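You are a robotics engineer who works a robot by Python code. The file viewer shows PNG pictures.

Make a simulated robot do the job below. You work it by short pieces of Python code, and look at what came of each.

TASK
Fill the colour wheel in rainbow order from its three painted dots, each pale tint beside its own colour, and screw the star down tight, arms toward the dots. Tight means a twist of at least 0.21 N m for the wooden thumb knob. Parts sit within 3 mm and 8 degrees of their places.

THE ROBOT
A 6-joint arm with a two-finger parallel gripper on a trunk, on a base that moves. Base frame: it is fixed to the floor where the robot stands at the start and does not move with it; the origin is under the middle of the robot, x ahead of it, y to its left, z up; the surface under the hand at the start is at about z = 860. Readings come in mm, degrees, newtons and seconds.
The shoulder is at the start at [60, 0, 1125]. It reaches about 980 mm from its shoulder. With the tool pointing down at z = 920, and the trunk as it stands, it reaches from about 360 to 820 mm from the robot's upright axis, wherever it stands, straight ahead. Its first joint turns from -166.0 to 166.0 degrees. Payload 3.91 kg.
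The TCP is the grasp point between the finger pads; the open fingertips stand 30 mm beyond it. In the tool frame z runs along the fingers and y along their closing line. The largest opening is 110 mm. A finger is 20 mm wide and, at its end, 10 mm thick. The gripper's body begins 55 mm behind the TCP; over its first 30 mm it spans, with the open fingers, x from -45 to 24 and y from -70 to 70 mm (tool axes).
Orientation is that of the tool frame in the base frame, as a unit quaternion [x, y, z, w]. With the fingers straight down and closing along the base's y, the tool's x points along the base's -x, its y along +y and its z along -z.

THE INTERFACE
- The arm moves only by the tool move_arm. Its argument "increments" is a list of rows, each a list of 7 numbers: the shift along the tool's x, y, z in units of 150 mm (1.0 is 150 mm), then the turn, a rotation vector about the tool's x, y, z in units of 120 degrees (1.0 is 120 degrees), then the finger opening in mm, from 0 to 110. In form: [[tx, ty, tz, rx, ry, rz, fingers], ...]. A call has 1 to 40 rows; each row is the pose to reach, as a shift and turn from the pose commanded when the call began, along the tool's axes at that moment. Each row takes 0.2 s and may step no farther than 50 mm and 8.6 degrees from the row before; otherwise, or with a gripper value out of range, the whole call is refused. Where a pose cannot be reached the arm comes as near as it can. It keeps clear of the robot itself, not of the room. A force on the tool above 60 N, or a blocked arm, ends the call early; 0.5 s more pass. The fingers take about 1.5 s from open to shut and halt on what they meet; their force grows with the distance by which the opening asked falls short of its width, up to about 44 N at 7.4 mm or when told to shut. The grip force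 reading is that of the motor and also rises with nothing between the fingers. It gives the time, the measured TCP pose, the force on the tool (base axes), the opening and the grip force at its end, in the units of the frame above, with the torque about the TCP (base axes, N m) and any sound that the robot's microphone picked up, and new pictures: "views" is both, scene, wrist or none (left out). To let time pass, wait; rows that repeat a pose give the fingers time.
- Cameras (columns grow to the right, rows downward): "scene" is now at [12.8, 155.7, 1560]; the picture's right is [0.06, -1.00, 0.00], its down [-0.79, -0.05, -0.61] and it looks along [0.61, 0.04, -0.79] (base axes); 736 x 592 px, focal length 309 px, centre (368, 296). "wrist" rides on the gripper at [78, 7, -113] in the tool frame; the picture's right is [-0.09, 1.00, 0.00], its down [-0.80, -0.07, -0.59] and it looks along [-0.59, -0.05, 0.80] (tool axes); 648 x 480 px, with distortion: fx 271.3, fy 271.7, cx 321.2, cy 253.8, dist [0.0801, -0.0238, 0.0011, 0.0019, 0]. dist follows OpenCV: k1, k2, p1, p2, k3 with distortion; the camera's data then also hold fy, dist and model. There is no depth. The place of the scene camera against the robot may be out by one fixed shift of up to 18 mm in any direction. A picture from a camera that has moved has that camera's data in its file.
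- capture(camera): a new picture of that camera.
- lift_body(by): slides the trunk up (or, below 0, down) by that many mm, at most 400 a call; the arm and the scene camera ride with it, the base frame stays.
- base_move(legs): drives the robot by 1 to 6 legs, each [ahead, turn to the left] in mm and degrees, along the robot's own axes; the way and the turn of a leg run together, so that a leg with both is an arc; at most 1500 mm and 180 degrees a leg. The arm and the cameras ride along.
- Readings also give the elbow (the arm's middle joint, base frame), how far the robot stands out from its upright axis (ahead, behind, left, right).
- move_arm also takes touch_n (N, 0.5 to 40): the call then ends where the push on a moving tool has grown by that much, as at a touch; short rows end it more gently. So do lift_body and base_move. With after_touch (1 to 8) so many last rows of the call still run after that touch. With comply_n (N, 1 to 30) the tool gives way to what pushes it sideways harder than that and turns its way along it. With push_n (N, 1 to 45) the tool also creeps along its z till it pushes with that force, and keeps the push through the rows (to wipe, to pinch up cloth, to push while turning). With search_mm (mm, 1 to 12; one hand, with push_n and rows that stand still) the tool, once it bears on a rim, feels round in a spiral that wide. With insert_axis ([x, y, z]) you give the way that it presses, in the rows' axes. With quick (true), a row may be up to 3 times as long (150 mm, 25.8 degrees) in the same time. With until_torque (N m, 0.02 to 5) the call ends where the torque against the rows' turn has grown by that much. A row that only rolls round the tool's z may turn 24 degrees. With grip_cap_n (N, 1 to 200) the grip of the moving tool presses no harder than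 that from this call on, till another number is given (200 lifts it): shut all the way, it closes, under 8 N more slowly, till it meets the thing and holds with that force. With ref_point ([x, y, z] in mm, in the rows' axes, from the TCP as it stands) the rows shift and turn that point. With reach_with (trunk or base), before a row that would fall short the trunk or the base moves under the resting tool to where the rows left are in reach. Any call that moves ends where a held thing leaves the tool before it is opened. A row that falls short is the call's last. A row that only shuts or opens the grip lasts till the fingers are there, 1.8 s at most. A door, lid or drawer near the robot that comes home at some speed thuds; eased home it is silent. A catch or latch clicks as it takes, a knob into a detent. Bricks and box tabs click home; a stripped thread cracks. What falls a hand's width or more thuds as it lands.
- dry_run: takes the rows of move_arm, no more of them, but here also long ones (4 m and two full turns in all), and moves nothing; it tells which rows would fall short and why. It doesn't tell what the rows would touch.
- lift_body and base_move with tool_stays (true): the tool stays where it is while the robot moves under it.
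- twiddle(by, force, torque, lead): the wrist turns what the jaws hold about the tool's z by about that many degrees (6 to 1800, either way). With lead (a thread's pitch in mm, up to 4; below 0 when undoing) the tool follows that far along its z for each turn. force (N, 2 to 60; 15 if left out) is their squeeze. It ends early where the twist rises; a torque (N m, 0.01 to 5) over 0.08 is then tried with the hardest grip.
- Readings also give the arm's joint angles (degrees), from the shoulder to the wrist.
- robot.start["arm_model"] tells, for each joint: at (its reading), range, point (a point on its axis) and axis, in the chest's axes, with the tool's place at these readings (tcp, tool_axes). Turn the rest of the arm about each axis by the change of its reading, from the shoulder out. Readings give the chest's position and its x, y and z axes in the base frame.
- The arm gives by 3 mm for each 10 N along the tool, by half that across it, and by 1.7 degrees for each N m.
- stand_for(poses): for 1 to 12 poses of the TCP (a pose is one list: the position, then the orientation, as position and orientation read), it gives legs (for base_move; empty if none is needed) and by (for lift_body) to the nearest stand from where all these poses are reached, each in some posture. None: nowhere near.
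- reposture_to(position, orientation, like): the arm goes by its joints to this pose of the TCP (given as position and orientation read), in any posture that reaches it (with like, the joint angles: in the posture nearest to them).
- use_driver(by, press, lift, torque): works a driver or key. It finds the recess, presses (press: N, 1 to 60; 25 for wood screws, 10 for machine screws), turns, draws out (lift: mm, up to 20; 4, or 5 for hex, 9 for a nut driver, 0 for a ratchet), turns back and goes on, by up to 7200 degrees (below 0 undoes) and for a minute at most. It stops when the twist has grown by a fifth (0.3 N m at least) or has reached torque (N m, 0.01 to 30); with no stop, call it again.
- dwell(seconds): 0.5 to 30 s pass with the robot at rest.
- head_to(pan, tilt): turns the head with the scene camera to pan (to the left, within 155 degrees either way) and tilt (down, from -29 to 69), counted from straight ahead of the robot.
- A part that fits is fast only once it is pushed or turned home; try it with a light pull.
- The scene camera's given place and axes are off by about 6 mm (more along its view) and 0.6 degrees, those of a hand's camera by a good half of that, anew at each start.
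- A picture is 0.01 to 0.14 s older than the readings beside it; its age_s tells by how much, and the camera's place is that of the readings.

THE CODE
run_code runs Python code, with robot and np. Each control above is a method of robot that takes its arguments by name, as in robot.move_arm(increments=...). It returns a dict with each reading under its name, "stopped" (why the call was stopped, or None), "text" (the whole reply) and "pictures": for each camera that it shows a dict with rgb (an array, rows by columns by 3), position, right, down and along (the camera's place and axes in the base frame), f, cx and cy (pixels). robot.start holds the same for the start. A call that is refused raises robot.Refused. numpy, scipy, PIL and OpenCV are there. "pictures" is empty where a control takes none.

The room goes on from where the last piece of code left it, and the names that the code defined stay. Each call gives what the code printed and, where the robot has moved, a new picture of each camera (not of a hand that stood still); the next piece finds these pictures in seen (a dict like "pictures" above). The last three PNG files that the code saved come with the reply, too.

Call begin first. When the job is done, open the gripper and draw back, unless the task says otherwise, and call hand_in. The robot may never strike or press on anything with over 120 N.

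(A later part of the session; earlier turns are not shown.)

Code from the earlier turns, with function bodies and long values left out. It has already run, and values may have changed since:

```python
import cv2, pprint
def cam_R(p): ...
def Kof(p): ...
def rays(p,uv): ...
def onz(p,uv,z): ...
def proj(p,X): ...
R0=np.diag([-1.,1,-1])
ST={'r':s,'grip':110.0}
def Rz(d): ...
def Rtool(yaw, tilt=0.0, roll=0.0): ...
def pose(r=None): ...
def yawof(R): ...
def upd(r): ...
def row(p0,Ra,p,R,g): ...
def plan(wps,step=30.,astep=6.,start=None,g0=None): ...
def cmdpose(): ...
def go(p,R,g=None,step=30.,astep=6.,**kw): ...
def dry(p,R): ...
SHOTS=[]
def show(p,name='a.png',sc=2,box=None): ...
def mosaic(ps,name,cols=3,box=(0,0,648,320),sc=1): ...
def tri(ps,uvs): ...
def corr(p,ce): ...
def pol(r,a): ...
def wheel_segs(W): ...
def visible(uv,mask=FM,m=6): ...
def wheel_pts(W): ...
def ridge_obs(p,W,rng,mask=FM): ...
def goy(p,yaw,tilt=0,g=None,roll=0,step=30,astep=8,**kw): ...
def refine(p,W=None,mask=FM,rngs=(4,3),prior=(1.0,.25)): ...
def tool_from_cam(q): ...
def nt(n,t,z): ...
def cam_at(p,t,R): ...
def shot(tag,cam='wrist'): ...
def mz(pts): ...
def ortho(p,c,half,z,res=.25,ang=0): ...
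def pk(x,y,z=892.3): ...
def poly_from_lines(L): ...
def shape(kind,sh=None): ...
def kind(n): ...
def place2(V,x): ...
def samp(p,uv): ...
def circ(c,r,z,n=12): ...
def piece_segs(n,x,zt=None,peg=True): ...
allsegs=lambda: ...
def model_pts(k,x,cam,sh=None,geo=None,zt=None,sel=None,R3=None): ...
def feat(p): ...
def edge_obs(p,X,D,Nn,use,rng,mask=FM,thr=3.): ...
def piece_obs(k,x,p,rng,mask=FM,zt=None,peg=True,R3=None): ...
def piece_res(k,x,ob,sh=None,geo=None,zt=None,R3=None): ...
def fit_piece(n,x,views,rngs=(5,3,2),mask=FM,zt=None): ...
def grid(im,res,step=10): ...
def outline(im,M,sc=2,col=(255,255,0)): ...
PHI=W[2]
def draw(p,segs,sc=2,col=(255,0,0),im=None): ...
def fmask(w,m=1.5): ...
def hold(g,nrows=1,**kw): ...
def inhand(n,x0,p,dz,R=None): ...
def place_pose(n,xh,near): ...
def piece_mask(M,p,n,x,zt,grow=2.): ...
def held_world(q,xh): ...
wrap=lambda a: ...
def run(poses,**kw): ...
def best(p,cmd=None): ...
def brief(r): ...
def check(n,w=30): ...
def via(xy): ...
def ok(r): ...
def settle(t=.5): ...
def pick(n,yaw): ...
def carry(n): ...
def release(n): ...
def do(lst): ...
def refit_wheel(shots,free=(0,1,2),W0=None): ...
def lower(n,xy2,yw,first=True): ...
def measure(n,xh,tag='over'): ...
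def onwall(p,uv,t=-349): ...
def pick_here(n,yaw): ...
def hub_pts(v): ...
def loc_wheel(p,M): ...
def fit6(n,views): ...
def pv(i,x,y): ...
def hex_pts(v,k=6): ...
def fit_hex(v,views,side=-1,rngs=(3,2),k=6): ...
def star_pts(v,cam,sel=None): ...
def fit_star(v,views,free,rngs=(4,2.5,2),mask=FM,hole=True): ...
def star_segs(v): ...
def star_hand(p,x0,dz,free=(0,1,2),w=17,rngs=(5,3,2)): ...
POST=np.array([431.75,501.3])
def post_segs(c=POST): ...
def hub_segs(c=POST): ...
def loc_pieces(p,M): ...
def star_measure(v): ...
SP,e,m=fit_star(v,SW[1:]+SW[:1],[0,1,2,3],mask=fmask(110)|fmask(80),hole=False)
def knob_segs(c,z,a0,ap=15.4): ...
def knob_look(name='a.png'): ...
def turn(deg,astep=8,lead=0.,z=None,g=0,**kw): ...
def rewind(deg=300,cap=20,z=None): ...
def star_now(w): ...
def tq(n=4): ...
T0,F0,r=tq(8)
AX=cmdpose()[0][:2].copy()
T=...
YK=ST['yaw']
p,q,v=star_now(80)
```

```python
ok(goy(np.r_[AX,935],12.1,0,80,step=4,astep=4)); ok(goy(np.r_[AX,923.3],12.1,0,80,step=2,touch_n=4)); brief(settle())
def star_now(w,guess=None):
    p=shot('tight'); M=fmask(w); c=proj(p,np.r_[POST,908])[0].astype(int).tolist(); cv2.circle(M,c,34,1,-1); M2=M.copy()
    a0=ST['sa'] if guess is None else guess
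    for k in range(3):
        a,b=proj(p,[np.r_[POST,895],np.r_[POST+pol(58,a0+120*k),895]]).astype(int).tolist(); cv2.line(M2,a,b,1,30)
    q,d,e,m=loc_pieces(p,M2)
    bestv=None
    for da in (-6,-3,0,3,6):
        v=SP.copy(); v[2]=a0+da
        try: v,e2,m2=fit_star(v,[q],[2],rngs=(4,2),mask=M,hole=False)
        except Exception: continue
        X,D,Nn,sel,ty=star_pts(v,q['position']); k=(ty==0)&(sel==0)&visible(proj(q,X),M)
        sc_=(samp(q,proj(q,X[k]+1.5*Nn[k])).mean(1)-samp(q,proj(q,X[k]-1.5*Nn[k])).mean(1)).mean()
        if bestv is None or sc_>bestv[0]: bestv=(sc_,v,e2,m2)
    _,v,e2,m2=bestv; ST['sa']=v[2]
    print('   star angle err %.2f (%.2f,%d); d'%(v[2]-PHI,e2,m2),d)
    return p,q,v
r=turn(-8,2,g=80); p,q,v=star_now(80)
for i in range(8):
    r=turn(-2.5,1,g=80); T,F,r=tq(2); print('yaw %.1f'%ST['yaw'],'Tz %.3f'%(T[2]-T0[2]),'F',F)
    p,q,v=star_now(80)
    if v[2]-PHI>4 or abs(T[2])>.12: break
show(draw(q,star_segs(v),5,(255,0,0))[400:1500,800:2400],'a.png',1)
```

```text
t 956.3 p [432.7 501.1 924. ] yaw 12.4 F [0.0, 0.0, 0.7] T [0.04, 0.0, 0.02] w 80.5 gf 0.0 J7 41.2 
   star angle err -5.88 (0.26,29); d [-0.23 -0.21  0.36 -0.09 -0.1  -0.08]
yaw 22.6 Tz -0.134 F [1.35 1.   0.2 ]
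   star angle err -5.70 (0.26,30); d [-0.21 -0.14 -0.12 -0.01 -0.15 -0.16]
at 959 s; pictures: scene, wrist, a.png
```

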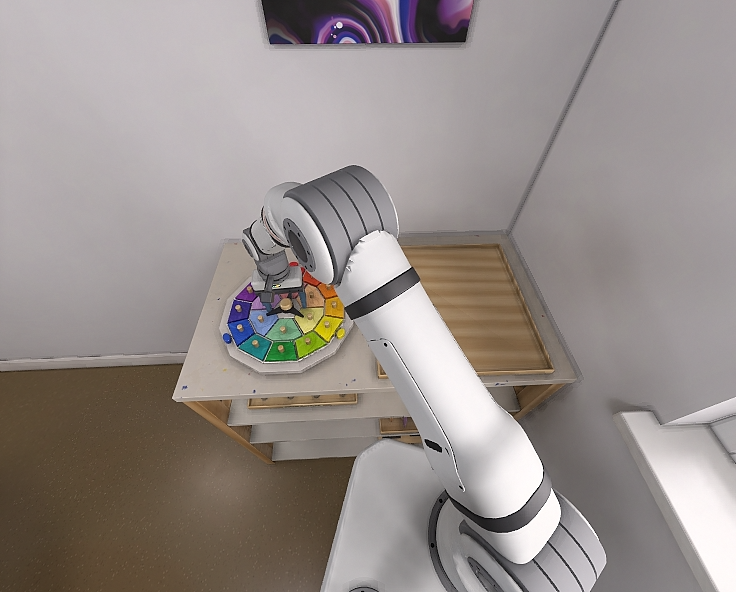

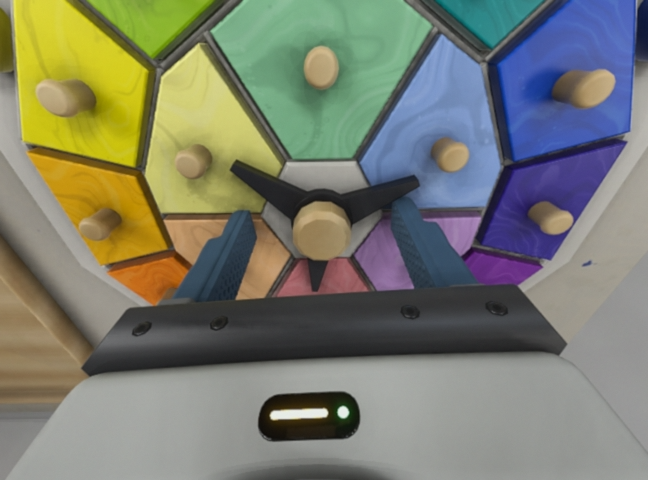

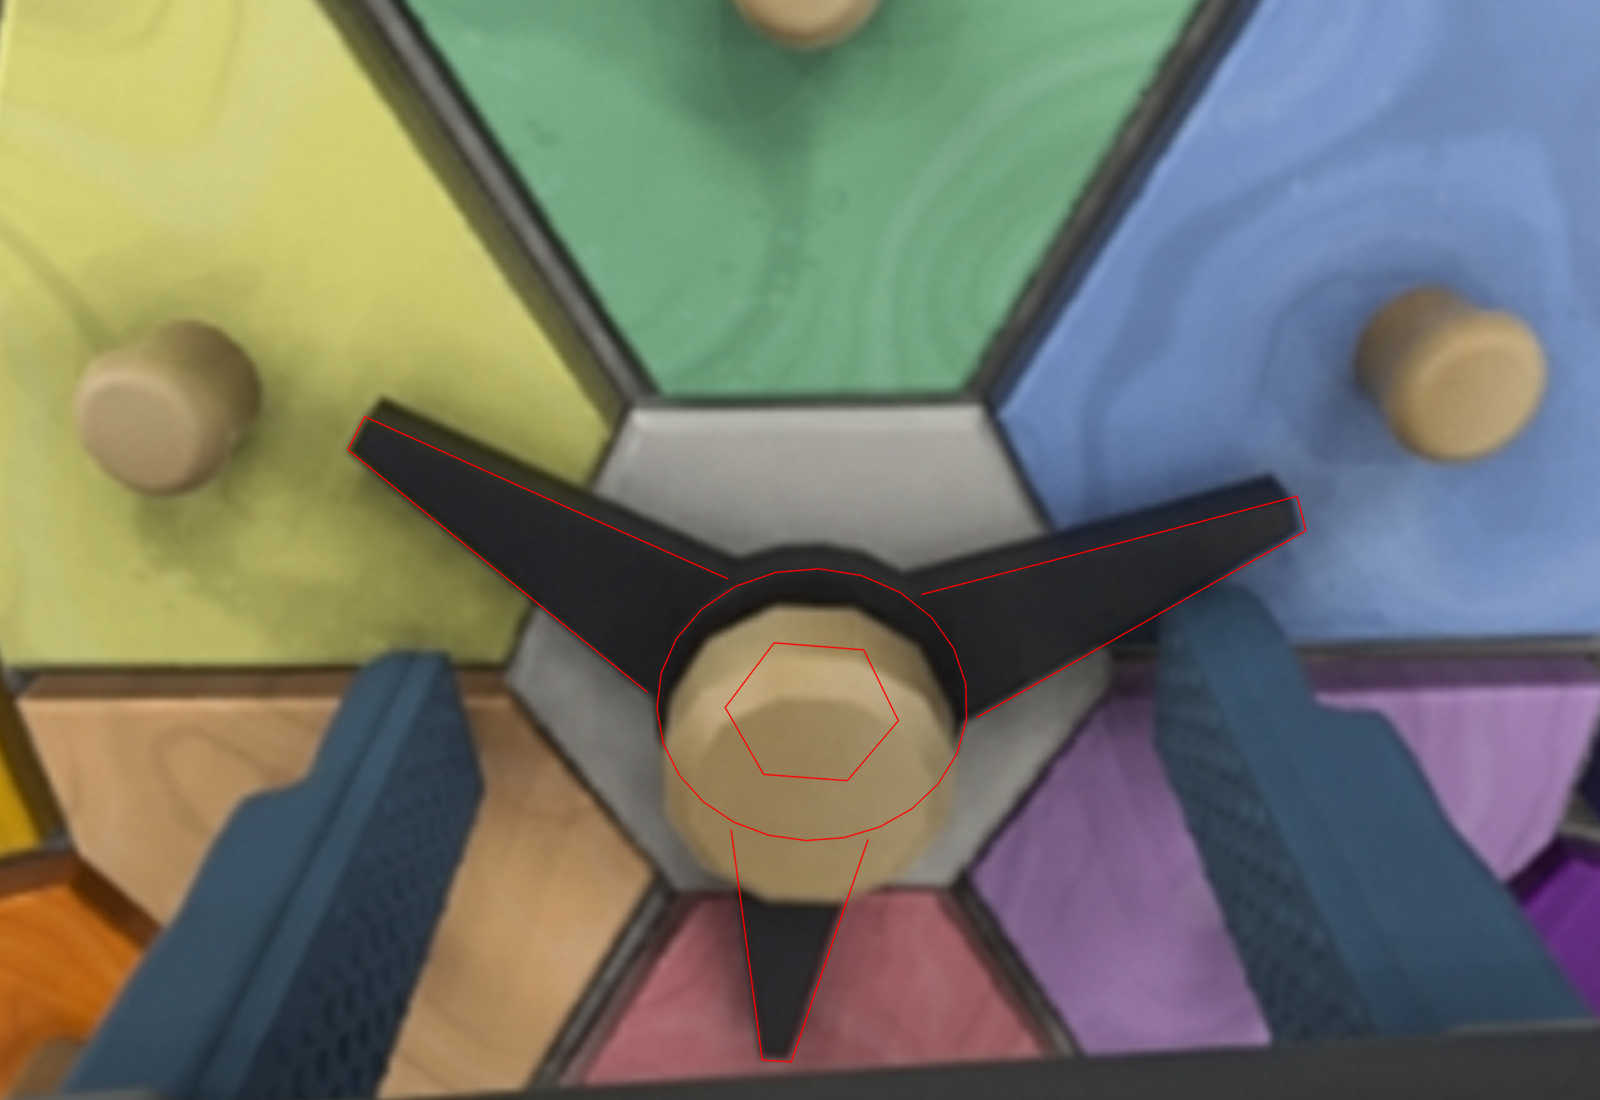

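```python
for i in range(9):
    r=turn(-1.5,.75,g=80); T,F,r=tq(3); print('yaw %.1f'%ST['yaw'],'Tz %.3f'%(T[2]-T0[2]),'F',F)
    p,q,v=star_now(80)
    if v[2]-PHI>4.5 or abs(T[2])>.2 or np.linalg.norm(F)>5: break
show(draw(q,star_segs(v),5,(255,0,0))[400:1500,800:2400],'a.png',1)
```

```text
yaw 24.1 Tz -0.154 F [3.17 1.47 0.5 ]
   star angle err -5.19 (0.22,31); d [-0.08 -0.06 -0.17 -0.01 -0.17 -0.16]
yaw 25.6 Tz -0.190 F [ 3.63  3.73 -0.07]
   star angle err -4.66 (0.22,29); d [ 0.18 -0.17  0.05 -0.06 -0.2  -0.17]
at 963 s; pictures: scene, wrist, a.png
```

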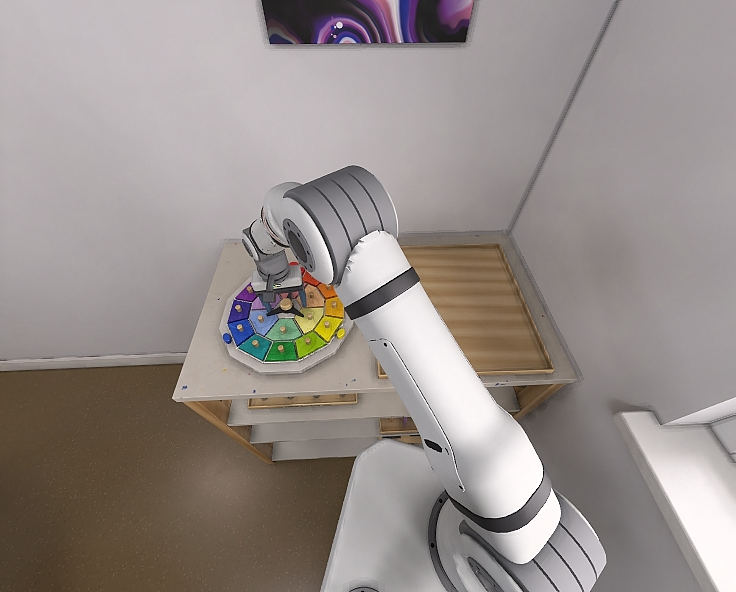

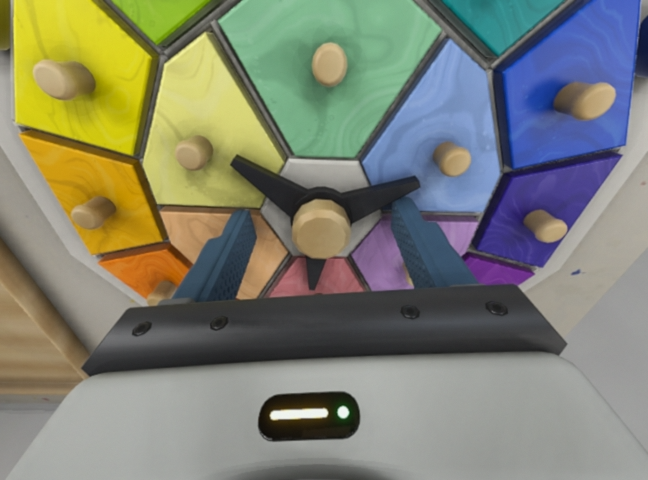

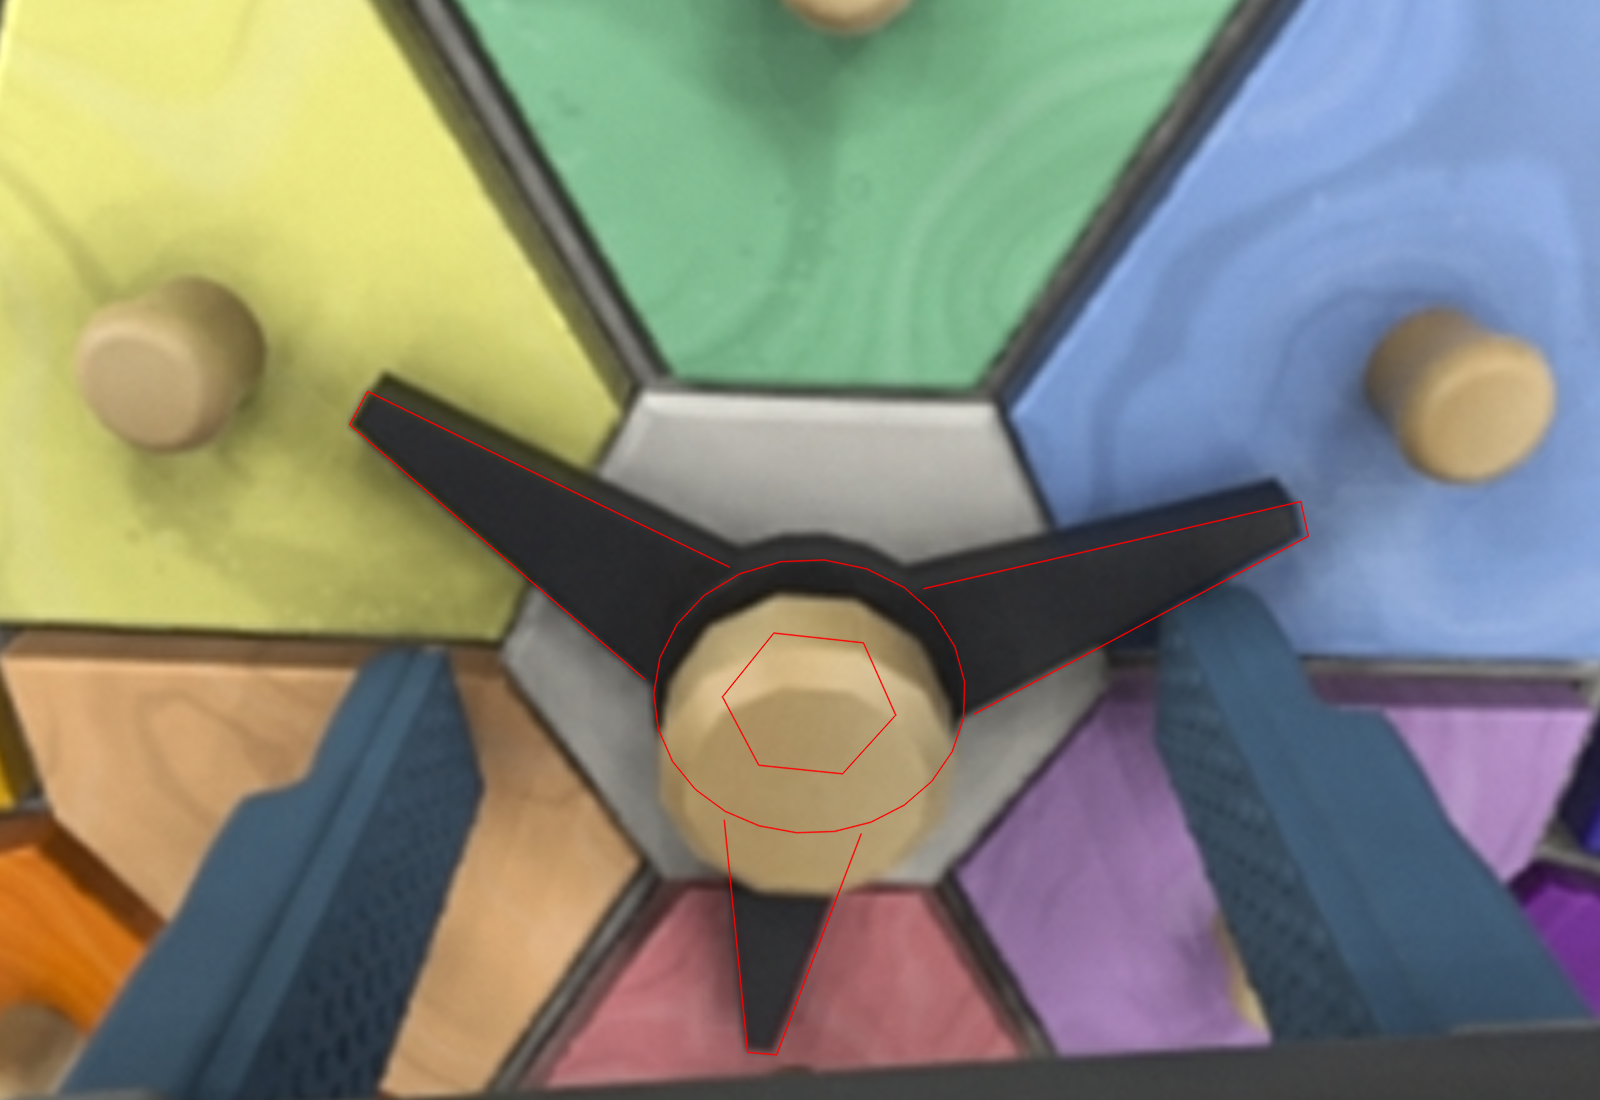

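```python
r=turn(12,2,g=80); ok(goy(np.r_[AX,933.0],ST['yaw'],0,80,step=3))
ok(goy(np.r_[AX,933.0],YK-90,0,46,astep=8)); settle()
r=hold(0,2,grip_cap_n=20); brief(r)
for i in range(4):
    r=turn(-60,8,lead=1); T,F,r=tq(2); print('yaw %.1f'%ST['yaw'],'Tz %.3f'%(T[2]-T0[2]),'F',F,'w',r['grip_width'])
    p,q,v=star_now(31)
YK=ST['yaw']
r=hold(46,1); ok(goy(np.r_[AX,945],ST['yaw'],0,80,step=4)); settle()
p,q,v=star_now(80)
show(draw(q,star_segs(v),5,(255,0,0))[400:1500,800:2400],'a.png',1)
```

```text
t 970.7 p [432.9 500.3 933.6] yaw -68.1 F [0.0, 0.1, 0.1] T [0.0, -0.01, 0.01] w 30.0 gf 19.4 J7 121.5 
yaw -8.0 Tz 0.041 F [-0.7  0.   0.2] w 30.0
   star angle err -4.32 (0.07,26); d [-0.27 -0.55  0.11  0.02  0.21 -0.02]
yaw 52.0 Tz 0.051 F [-0.35 -0.15  0.55] w 30.0
   star angle err -3.97 (0.09,23); d [-0.2  -0.44  0.21 -0.06 -0.01  0.05]
yaw 112.0 Tz 0.061 F [ 0.2  -0.2   0.85] w 30.0
   star angle err -4.03 (0.69,26); d [ 0.1  -0.14 -0.06 -0.05 -0.03 -0.1 ]
yaw 172.0 Tz 0.051 F [-0.35 -0.25  1.  ] w 30.0
   star angle err -4.04 (0.55,13); d [ 0.08 -0.38  0.22  0.03 -0.06 -0.07]
   star angle err -3.89 (0.73,19); d [-0.49 -0.37  0.17  0.04 -0.03 -0.06]
at 984 s; pictures: scene, wrist, a.png
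```

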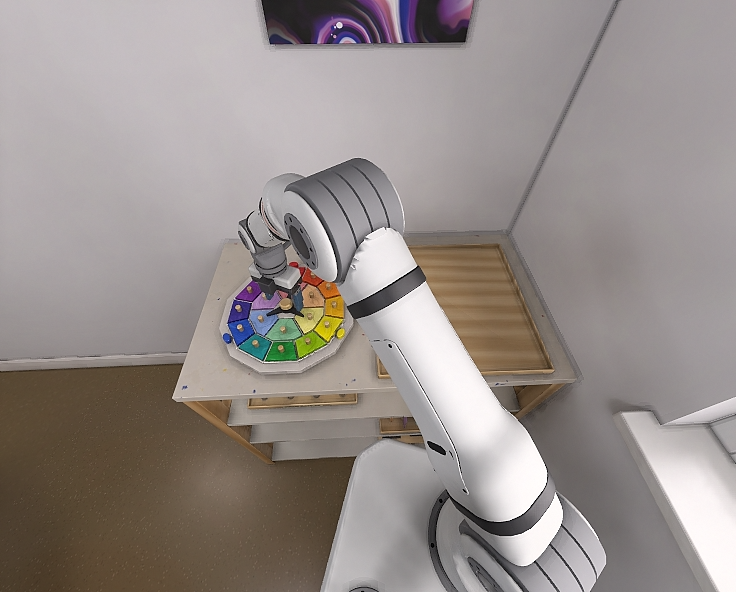

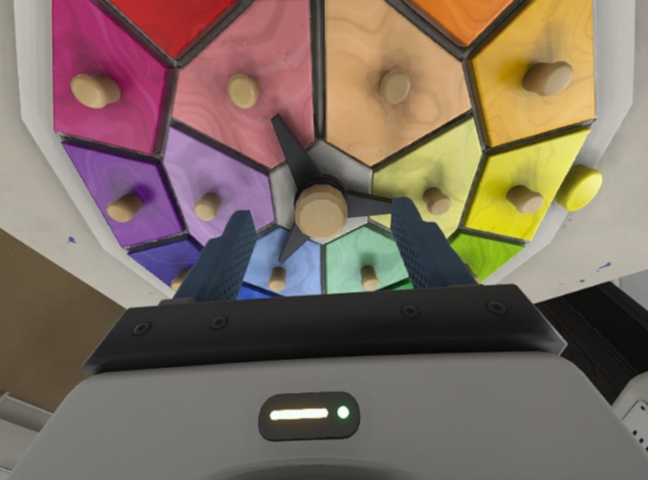

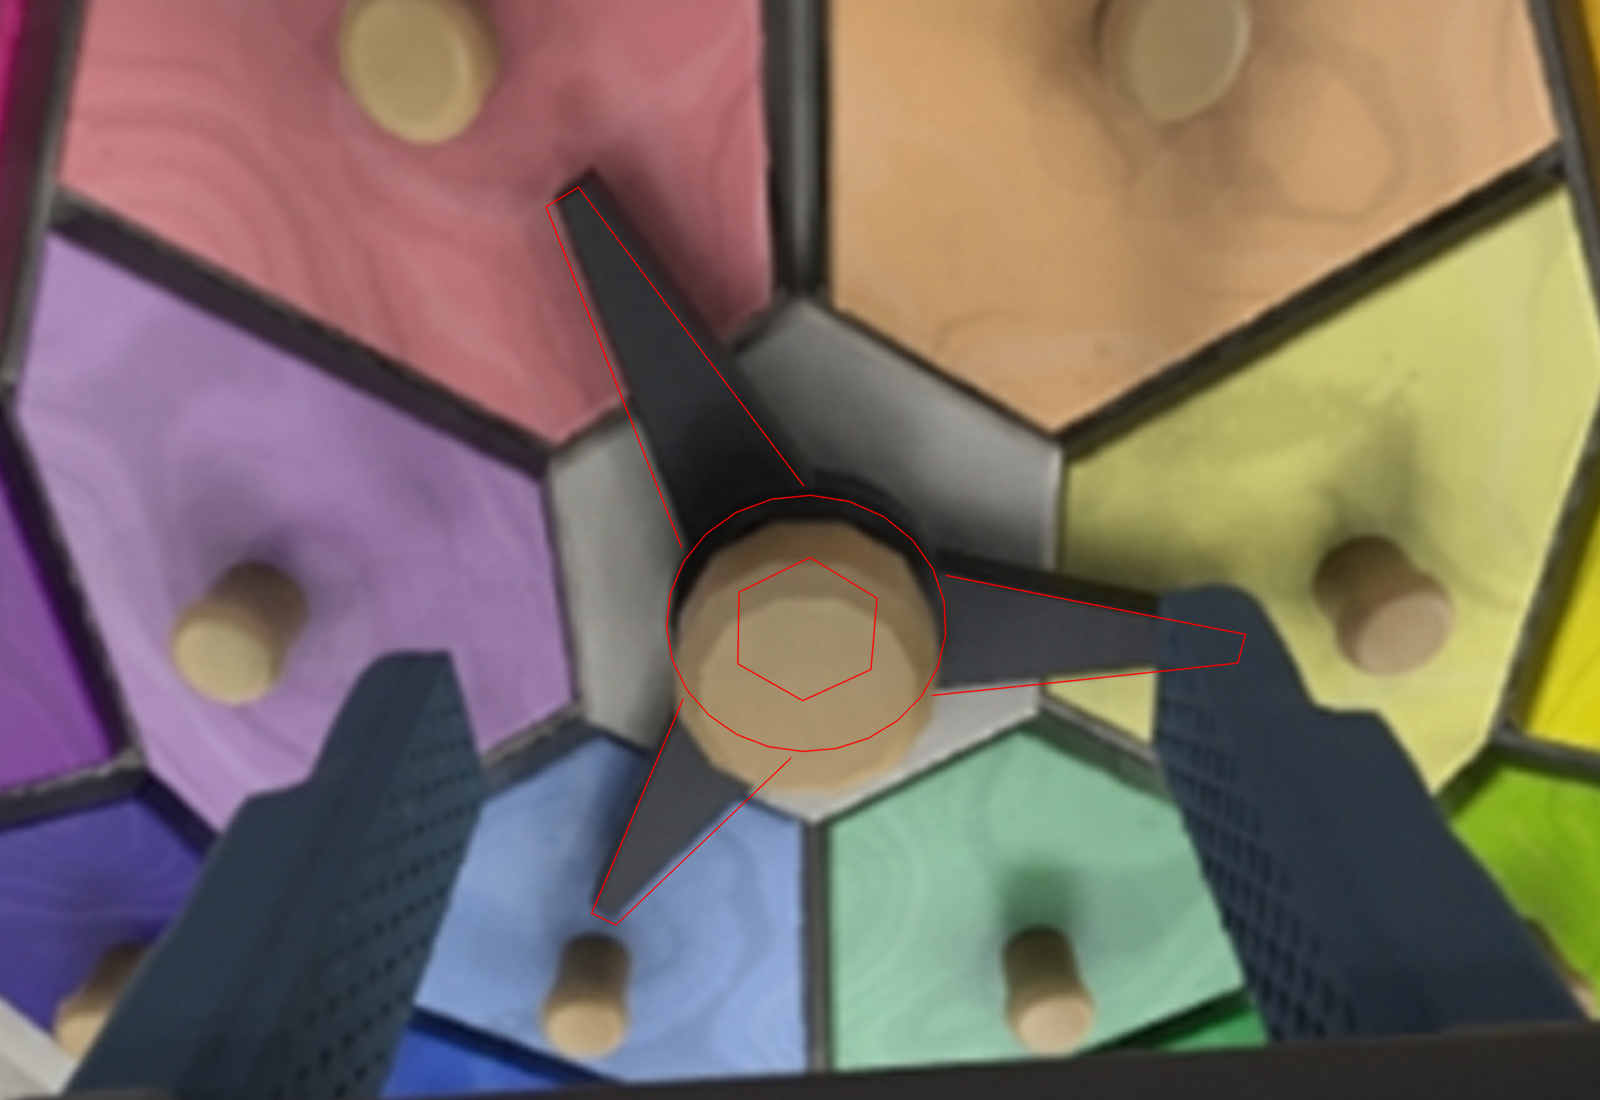

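```python
ok(goy(np.r_[AX,940],14,0,80,step=4,astep=8))
print([settle(.5)['ft_torque'][2] for i in range(10)], [settle(2)['ft_torque'][2] for i in range(4)])
ok(goy(np.r_[AX,923.3],14,0,80,step=2,touch_n=4)); brief(settle())
r=turn(-8,2,g=80); p,q,v=star_now(80)
for i in range(10):
    r=turn(-2,1,g=80); T,F,r=tq(2); print('yaw %.1f'%ST['yaw'],'Tz %.3f'%(T[2]),'F',F)
    p,q,v=star_now(80)
    if v[2]-PHI>4.5 or abs(T[2])>.14: break
show(draw(q,star_segs(v),5,(255,0,0))[400:1500,800:2400],'a.png',1)
```

```text
[0.01, -0.03, -0.03, 0.05, -0.05, -0.02, 0.01, 0.0, -0.02, -0.05] [-0.01, 0.0, 0.01, 0.02]
t 1004.5 p [431.4 501.  924.6] yaw 14.0 F [0.2, 0.2, -0.3] T [0.01, 0.0, -0.01] w 79.9 gf 0.1 J7 39.4 
   star angle err -4.37 (0.20,30); d [ 0.   -0.11 -0.42 -0.05 -0.14 -0.2 ]
yaw 24.0 Tz 0.030 F [ 0.3  -0.05 -0.65]
   star angle err -3.93 (0.20,29); d [-0.28 -0.33 -0.14 -0.09 -0.07 -0.08]
yaw 26.0 Tz 0.010 F [ 0.2 -0.1  0.4]
   star angle err -1.54 (0.30,30); d [-0.37 -0.54 -0.27 -0.11 -0.08 -0.1 ]
yaw 28.0 Tz 0.000 F [0.4  0.05 0.05]
   star angle err 0.12 (0.34,29); d [-0.34 -0.44 -0.14 -0.1  -0.06 -0.05]
yaw 30.0 Tz -0.010 F [-0.85 -0.6  -0.35]
   star angle err 1.66 (0.33,30); d [-0.29 -0.36 -0.27 -0.06 -0.08 -0.14]
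yaw 32.0 Tz 0.000 F [-0.5  -0.7   0.35]
   star angle err 5.26 (0.28,31); d [-0.59 -0.48  0.15 -0.09 -0.04  0.03]
at 1014 s; pictures: scene, wrist, a.png
```

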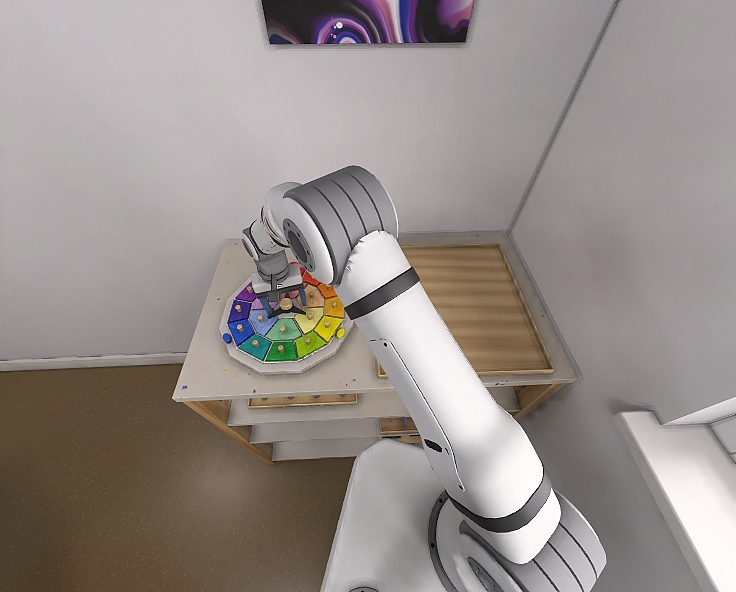

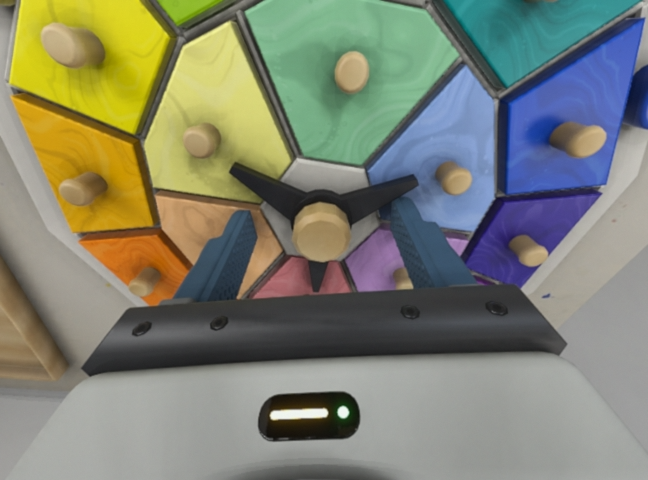

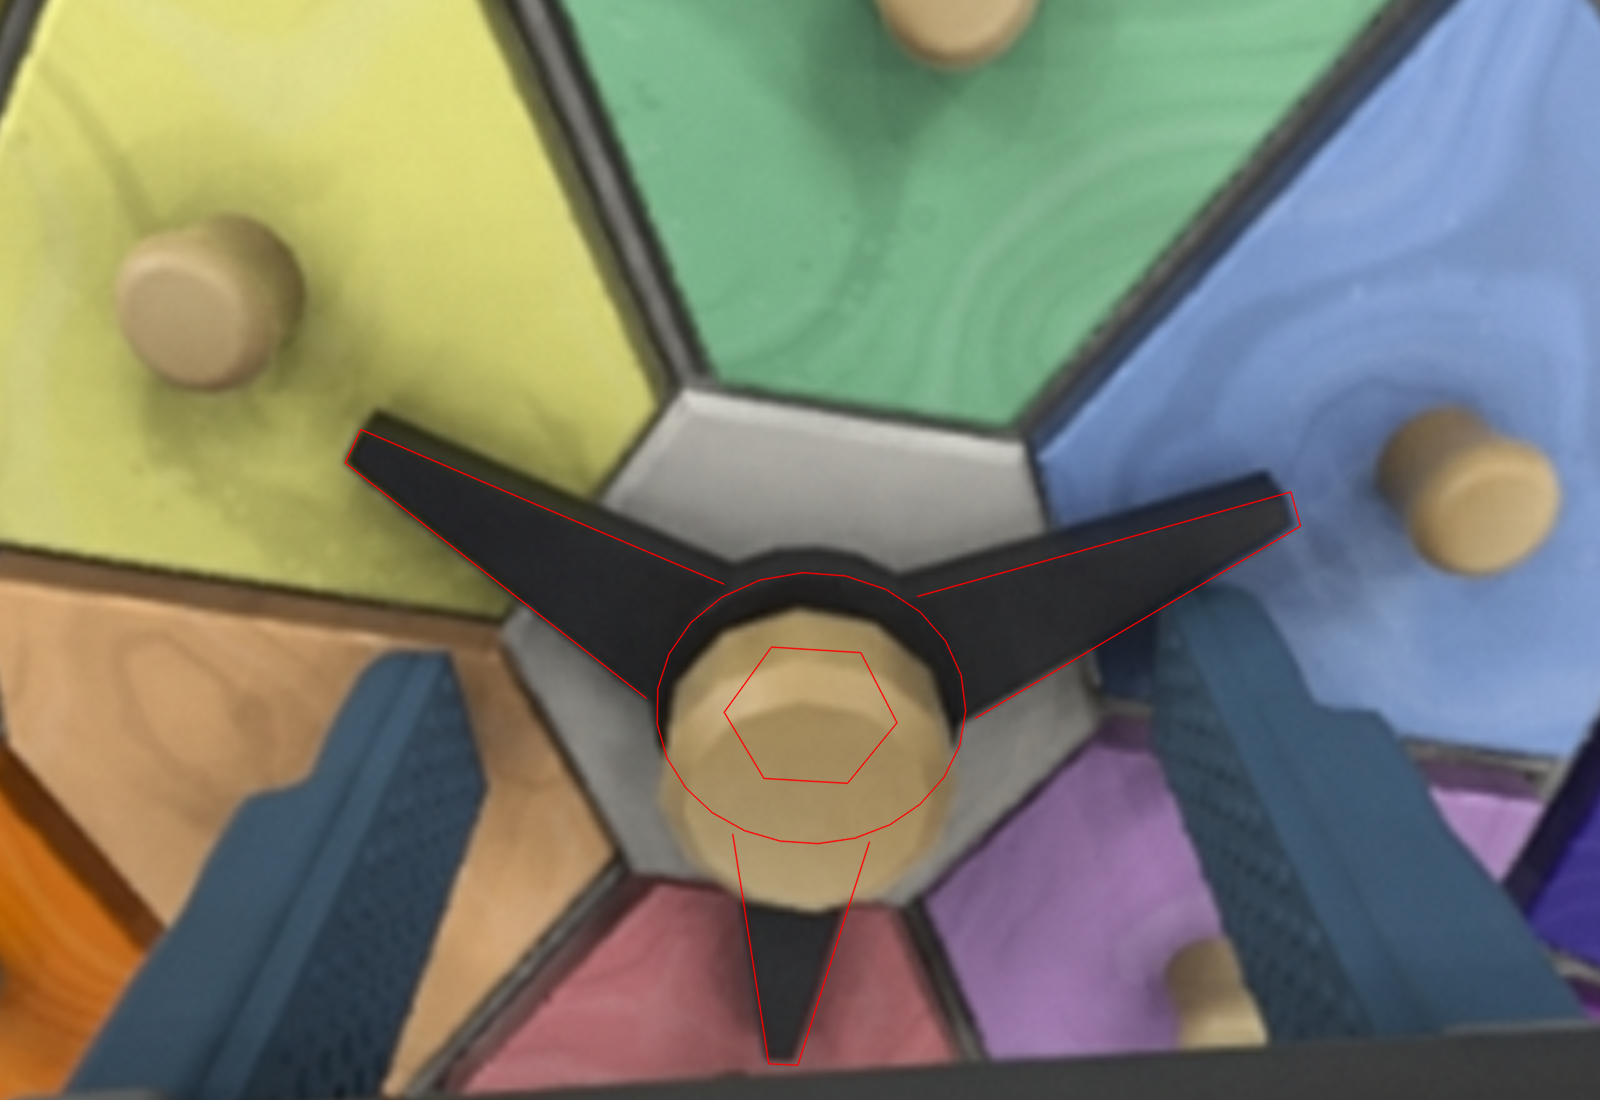

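```python
r=turn(8,2,g=80); ok(goy(np.r_[AX,933.4],ST['yaw'],0,80,step=3))
AX=np.array([431.8,501.1])
ok(goy(np.r_[AX,933.4],202,0,46,astep=8)); settle()
r=hold(0,2,grip_cap_n=20); brief(r)
r=turn(210,8,lead=1,until_torque=.15); brief(r); TH=-350+202-ST['yaw']; print('knob angle vs earlier max',TH)
p,q,v=star_now(31)
if not r['stopped']:
    hold(46,1); ok(goy(np.r_[AX,932.8],172,0,46,astep=8)); settle()
    r=hold(0,2,grip_cap_n=30); brief(r)
    r=turn(150,4,lead=1,until_torque=.15); brief(r); TH+=172-ST['yaw']; print('knob angle vs earlier max',TH)
    p,q,v=star_now(31)
show(draw(q,star_segs(v),5,(255,0,0))[400:1500,800:2400],'a.png',1)
```

```text
t 1023.6 p [432.6 501.  933.4] yaw -158.1 F [1.9, 1.4, 0.2] T [-0.08, -0.06, 0.01] w 31.1 gf 16.5 J7 -148.5 
t 1029.4 p [432.1 501.  932.8] yaw -7.9 F [-0.8, 3.5, 0.4] T [0.01, 0.01, 0.09] w 31.1 gf 16.9 J7 61.3 
knob angle vs earlier max -140
   star angle err 5.37 (0.10,23); d [-0.35 -0.26 -0.04  0.02  0.22  0.52]
t 1037.1 p [432.8 500.2 932.7] yaw 172.0 F [1.9, 2.7, 1.5] T [-0.04, 0.02, -0.02] w 31.0 gf 25.8 J7 -118.6 
  !! stopped/short: stopped in row 15: the torque grew by the amount asked; the commanded pose is now the measured one err 1.5 95.6
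t 1042.5 p [432.6 499.9 932.6] yaw 117.6 F [0.6, 0.6, -0.3] T [-0.01, 0.06, -0.1] w 31.0 gf 26.4 J7 -64.3 stopped in row 15: the torque grew by the amount asked; the commanded 
knob angle vs earlier max -85.58101817444692
   star angle err 4.65 (0.42,25); d [-0.33 -0.31 -0.37 -0.06 -0.07 -0.09]
at 1043 s; pictures: scene, wrist, a.png
```

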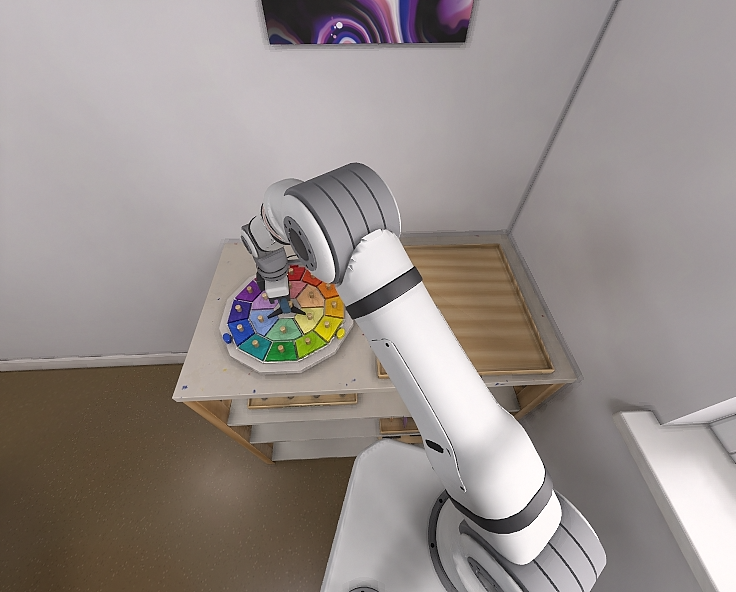

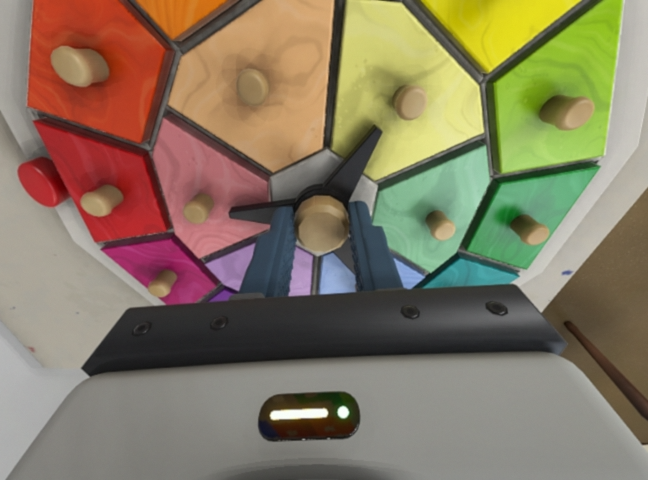

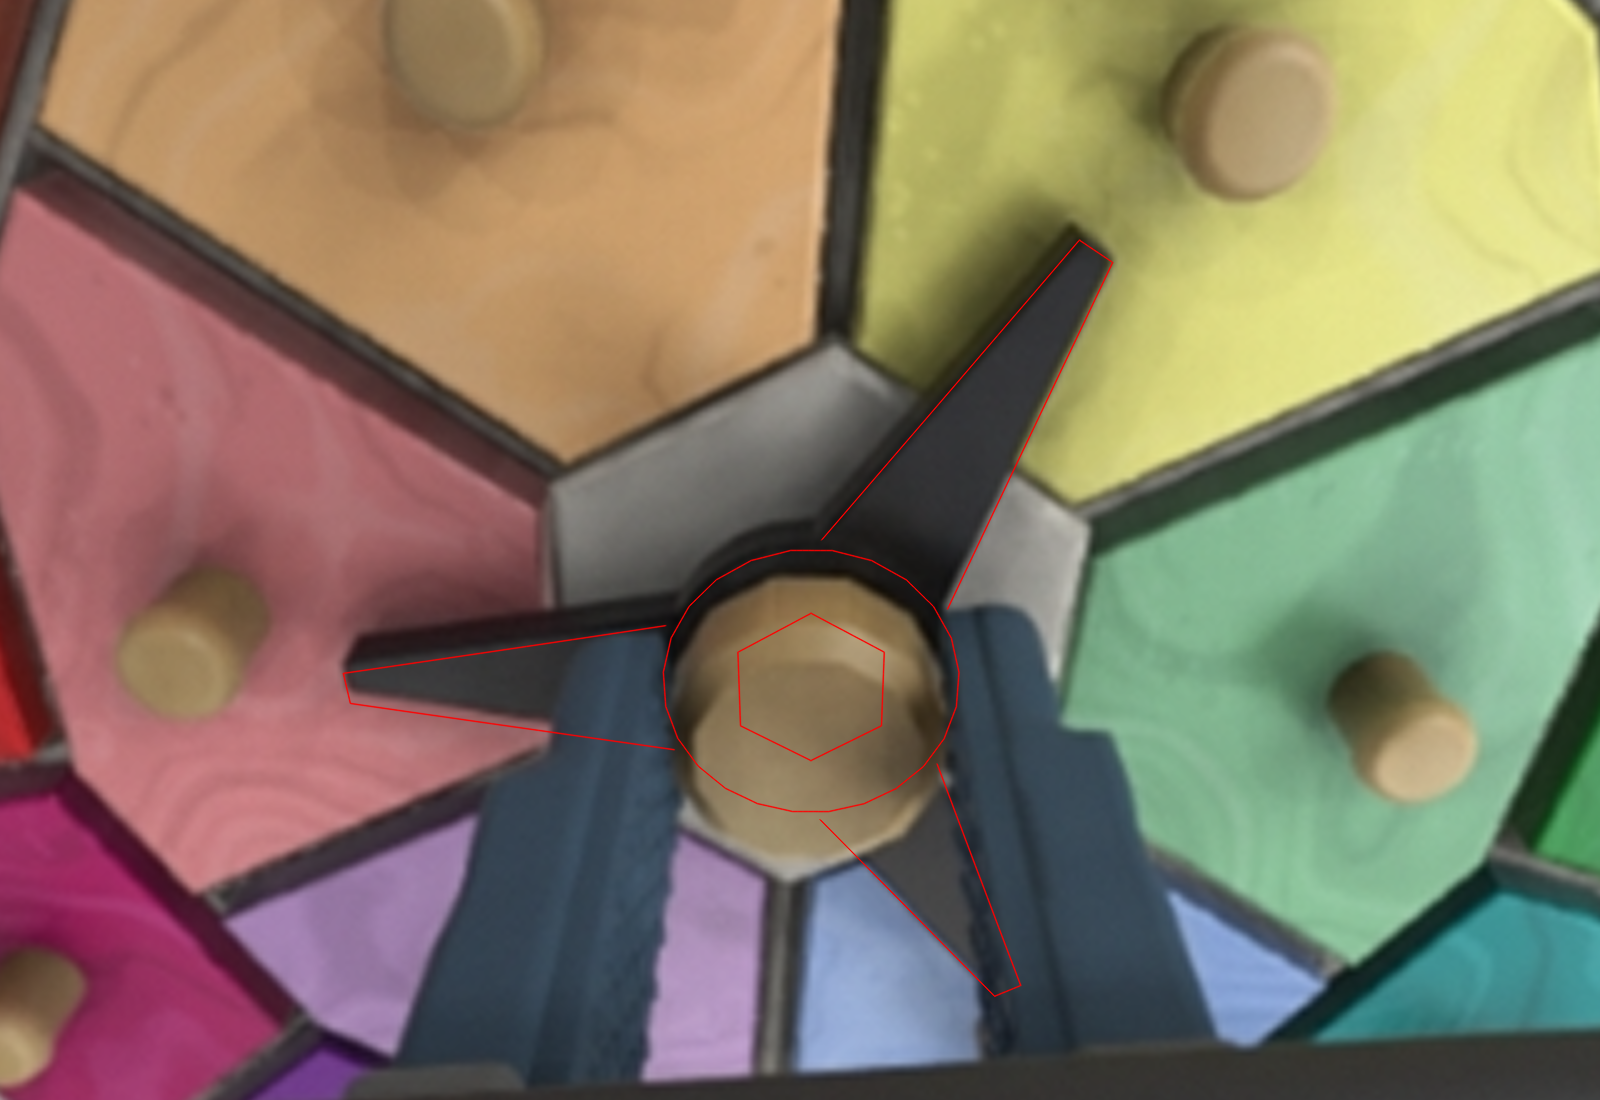

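```python
ST['cmd']=pose(); AX=ST['cmd'][0][:2].copy(); ECC=np.zeros(2)
def spin(deg,astep,g=0,**kw):
    n=int(np.ceil(abs(deg)/astep)); y0=yawof(pose()[1])
    rows=[[0,0,(deg*k/360)/150.,0,0,deg*k/120.,g] for k in np.arange(1,n+1)/n]
    r=upd(robot.move_arm(increments=rows,**kw)); ST['cmd']=None
    dy=wrap(y0-yawof(pose()[1])); ST['yaw']-=dy; ST['TH']+=dy
    extra=[l for l in r['text'].split('\n')[16:] if 'chest' not in l and 'head pan' not in l]
    print('TH %.1f yaw %.1f'%(ST['TH'],ST['yaw']),'T',r['ft_torque'],'F',r['contact_force'],'w',r['grip_width'],r['gripper_force'],extra)
    return r
ST['TH']=TH
r=spin(2,1); print(settle(1)['ft_torque'])
for i in range(5):
    r=spin(20,3,until_torque=.2); b=settle(1)['ft_torque'][2]; print('   held',b)
    if r['stopped'] or b>.2: break
p,q,v=star_now(31)
```

```text
TH -84.2 yaw 116.2 T [-0.06, 0.09, 0.12] F [-1.5, 0.4, 0.2] w 31.0 25.6 []
[-0.07, 0.05, 0.03]
TH -64.3 yaw 96.3 T [-0.03, -0.1, 0.21] F [0.5, -0.8, 0.9] w 31.1 26.3 []
   held 0.07
TH -48.5 yaw 80.5 T [-0.02, -0.02, -0.12] F [-0.4, 0.0, 0.6] w 31.1 26.2 ['stopped in row 7: the torque grew by the amount asked; the commanded pose is now the measured one']
   held -0.01
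   star angle err 2.59 (0.18,14); d [-0.87  0.26 -0.78 -0.17 -0.09  0.07]
at 1053 s; pictures: scene, wrist
```

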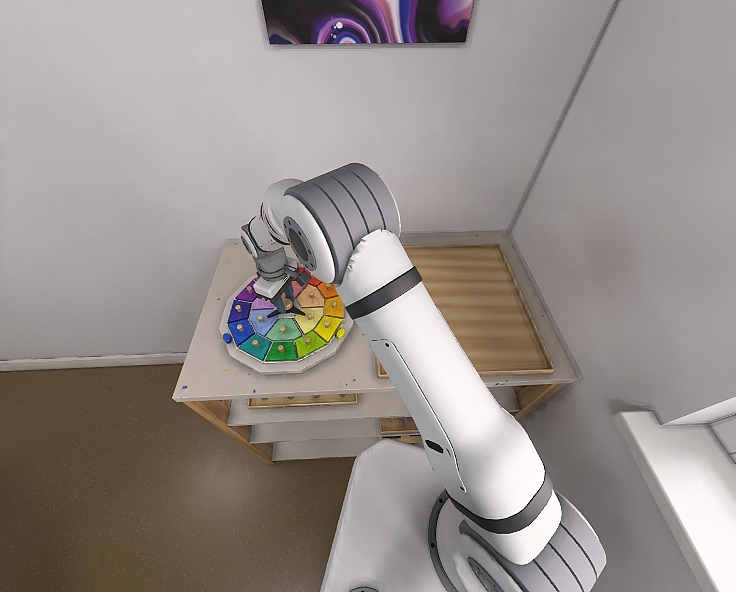

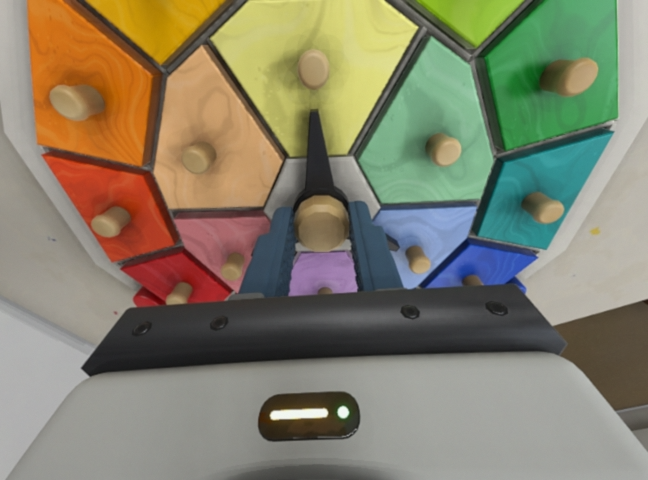

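```python
for i in range(3):
    r=spin(8,1,until_torque=.42)
    if r['stopped'] or r['ft_torque'][2]>.33: break
    print('   held',settle(1)['ft_torque'][2])
p,q,v=star_now(31)
```

```text
TH -41.1 yaw 73.1 T [-0.01, -0.01, 0.16] F [-0.1, -0.5, 0.7] w 31.0 27.3 []
   held 0.08
TH -33.4 yaw 65.4 T [0.01, 0.01, 0.17] F [-1.2, -1.0, 0.8] w 30.9 26.0 []
   held 0.02
TH -25.7 yaw 57.7 T [-0.01, -0.05, 0.16] F [-1.0, -0.1, -0.1] w 30.1 24.3 []
   held 0.06
   star angle err 0.36 (0.09,24); d [-0.81  0.01  0.7  -0.22 -0.12 -0.03]
at 1062 s; pictures: scene, wrist
```

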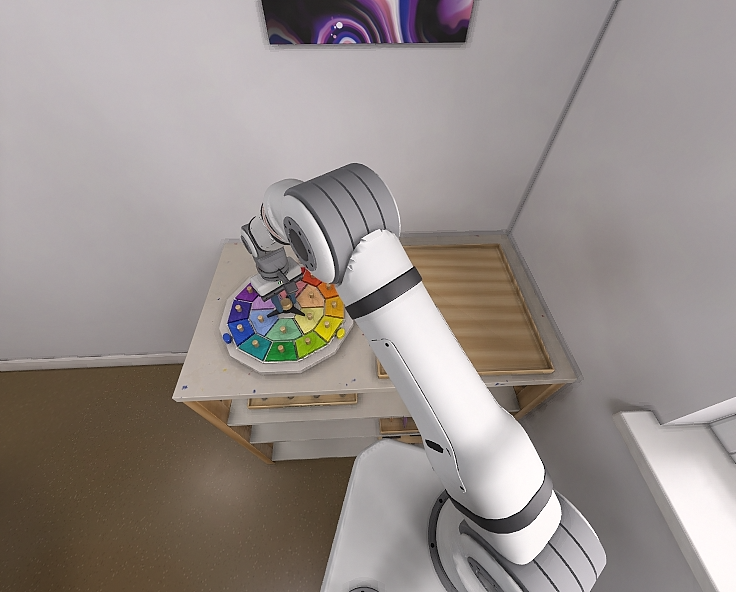

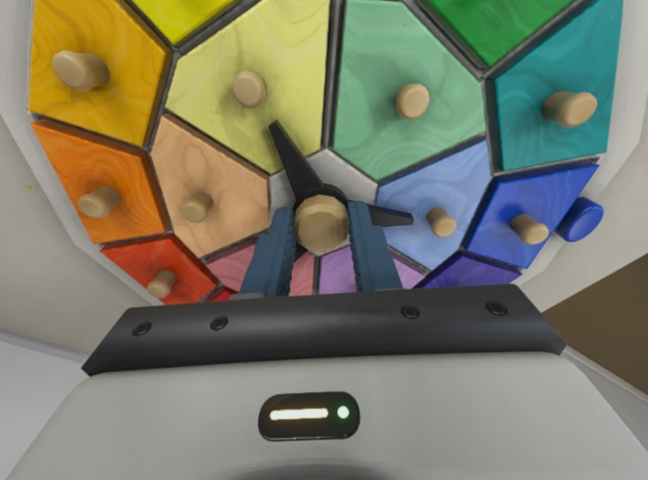

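```python
TS_=[p for p in SHOTS if p['tag']=='tight' and p['grip']<33]
print(len(TS_))
sel_=[TS_[1],TS_[5],TS_[10],TS_[14]]+TS_[-4:]
ims=[]
for p in sel_:
    q=cam_at(p,np.array([0,0,17.5]),R0); im=ortho(q,(0.5,0),22,0,.1,0); 
    im=np.clip((im.astype(float)-im[120:320,120:320].mean())*2.2+128,0,255).astype(np.uint8)
    cv2.putText(im,'%.0f w%.1f'%(yawof(p['R']),p['grip']),(5,25),0,.8,(255,255,255),2); ims.append(im)
mosaic(ims,'a.png',4,(0,0,440,440))
```

```text
28
at 1062 s; pictures: a.png
```

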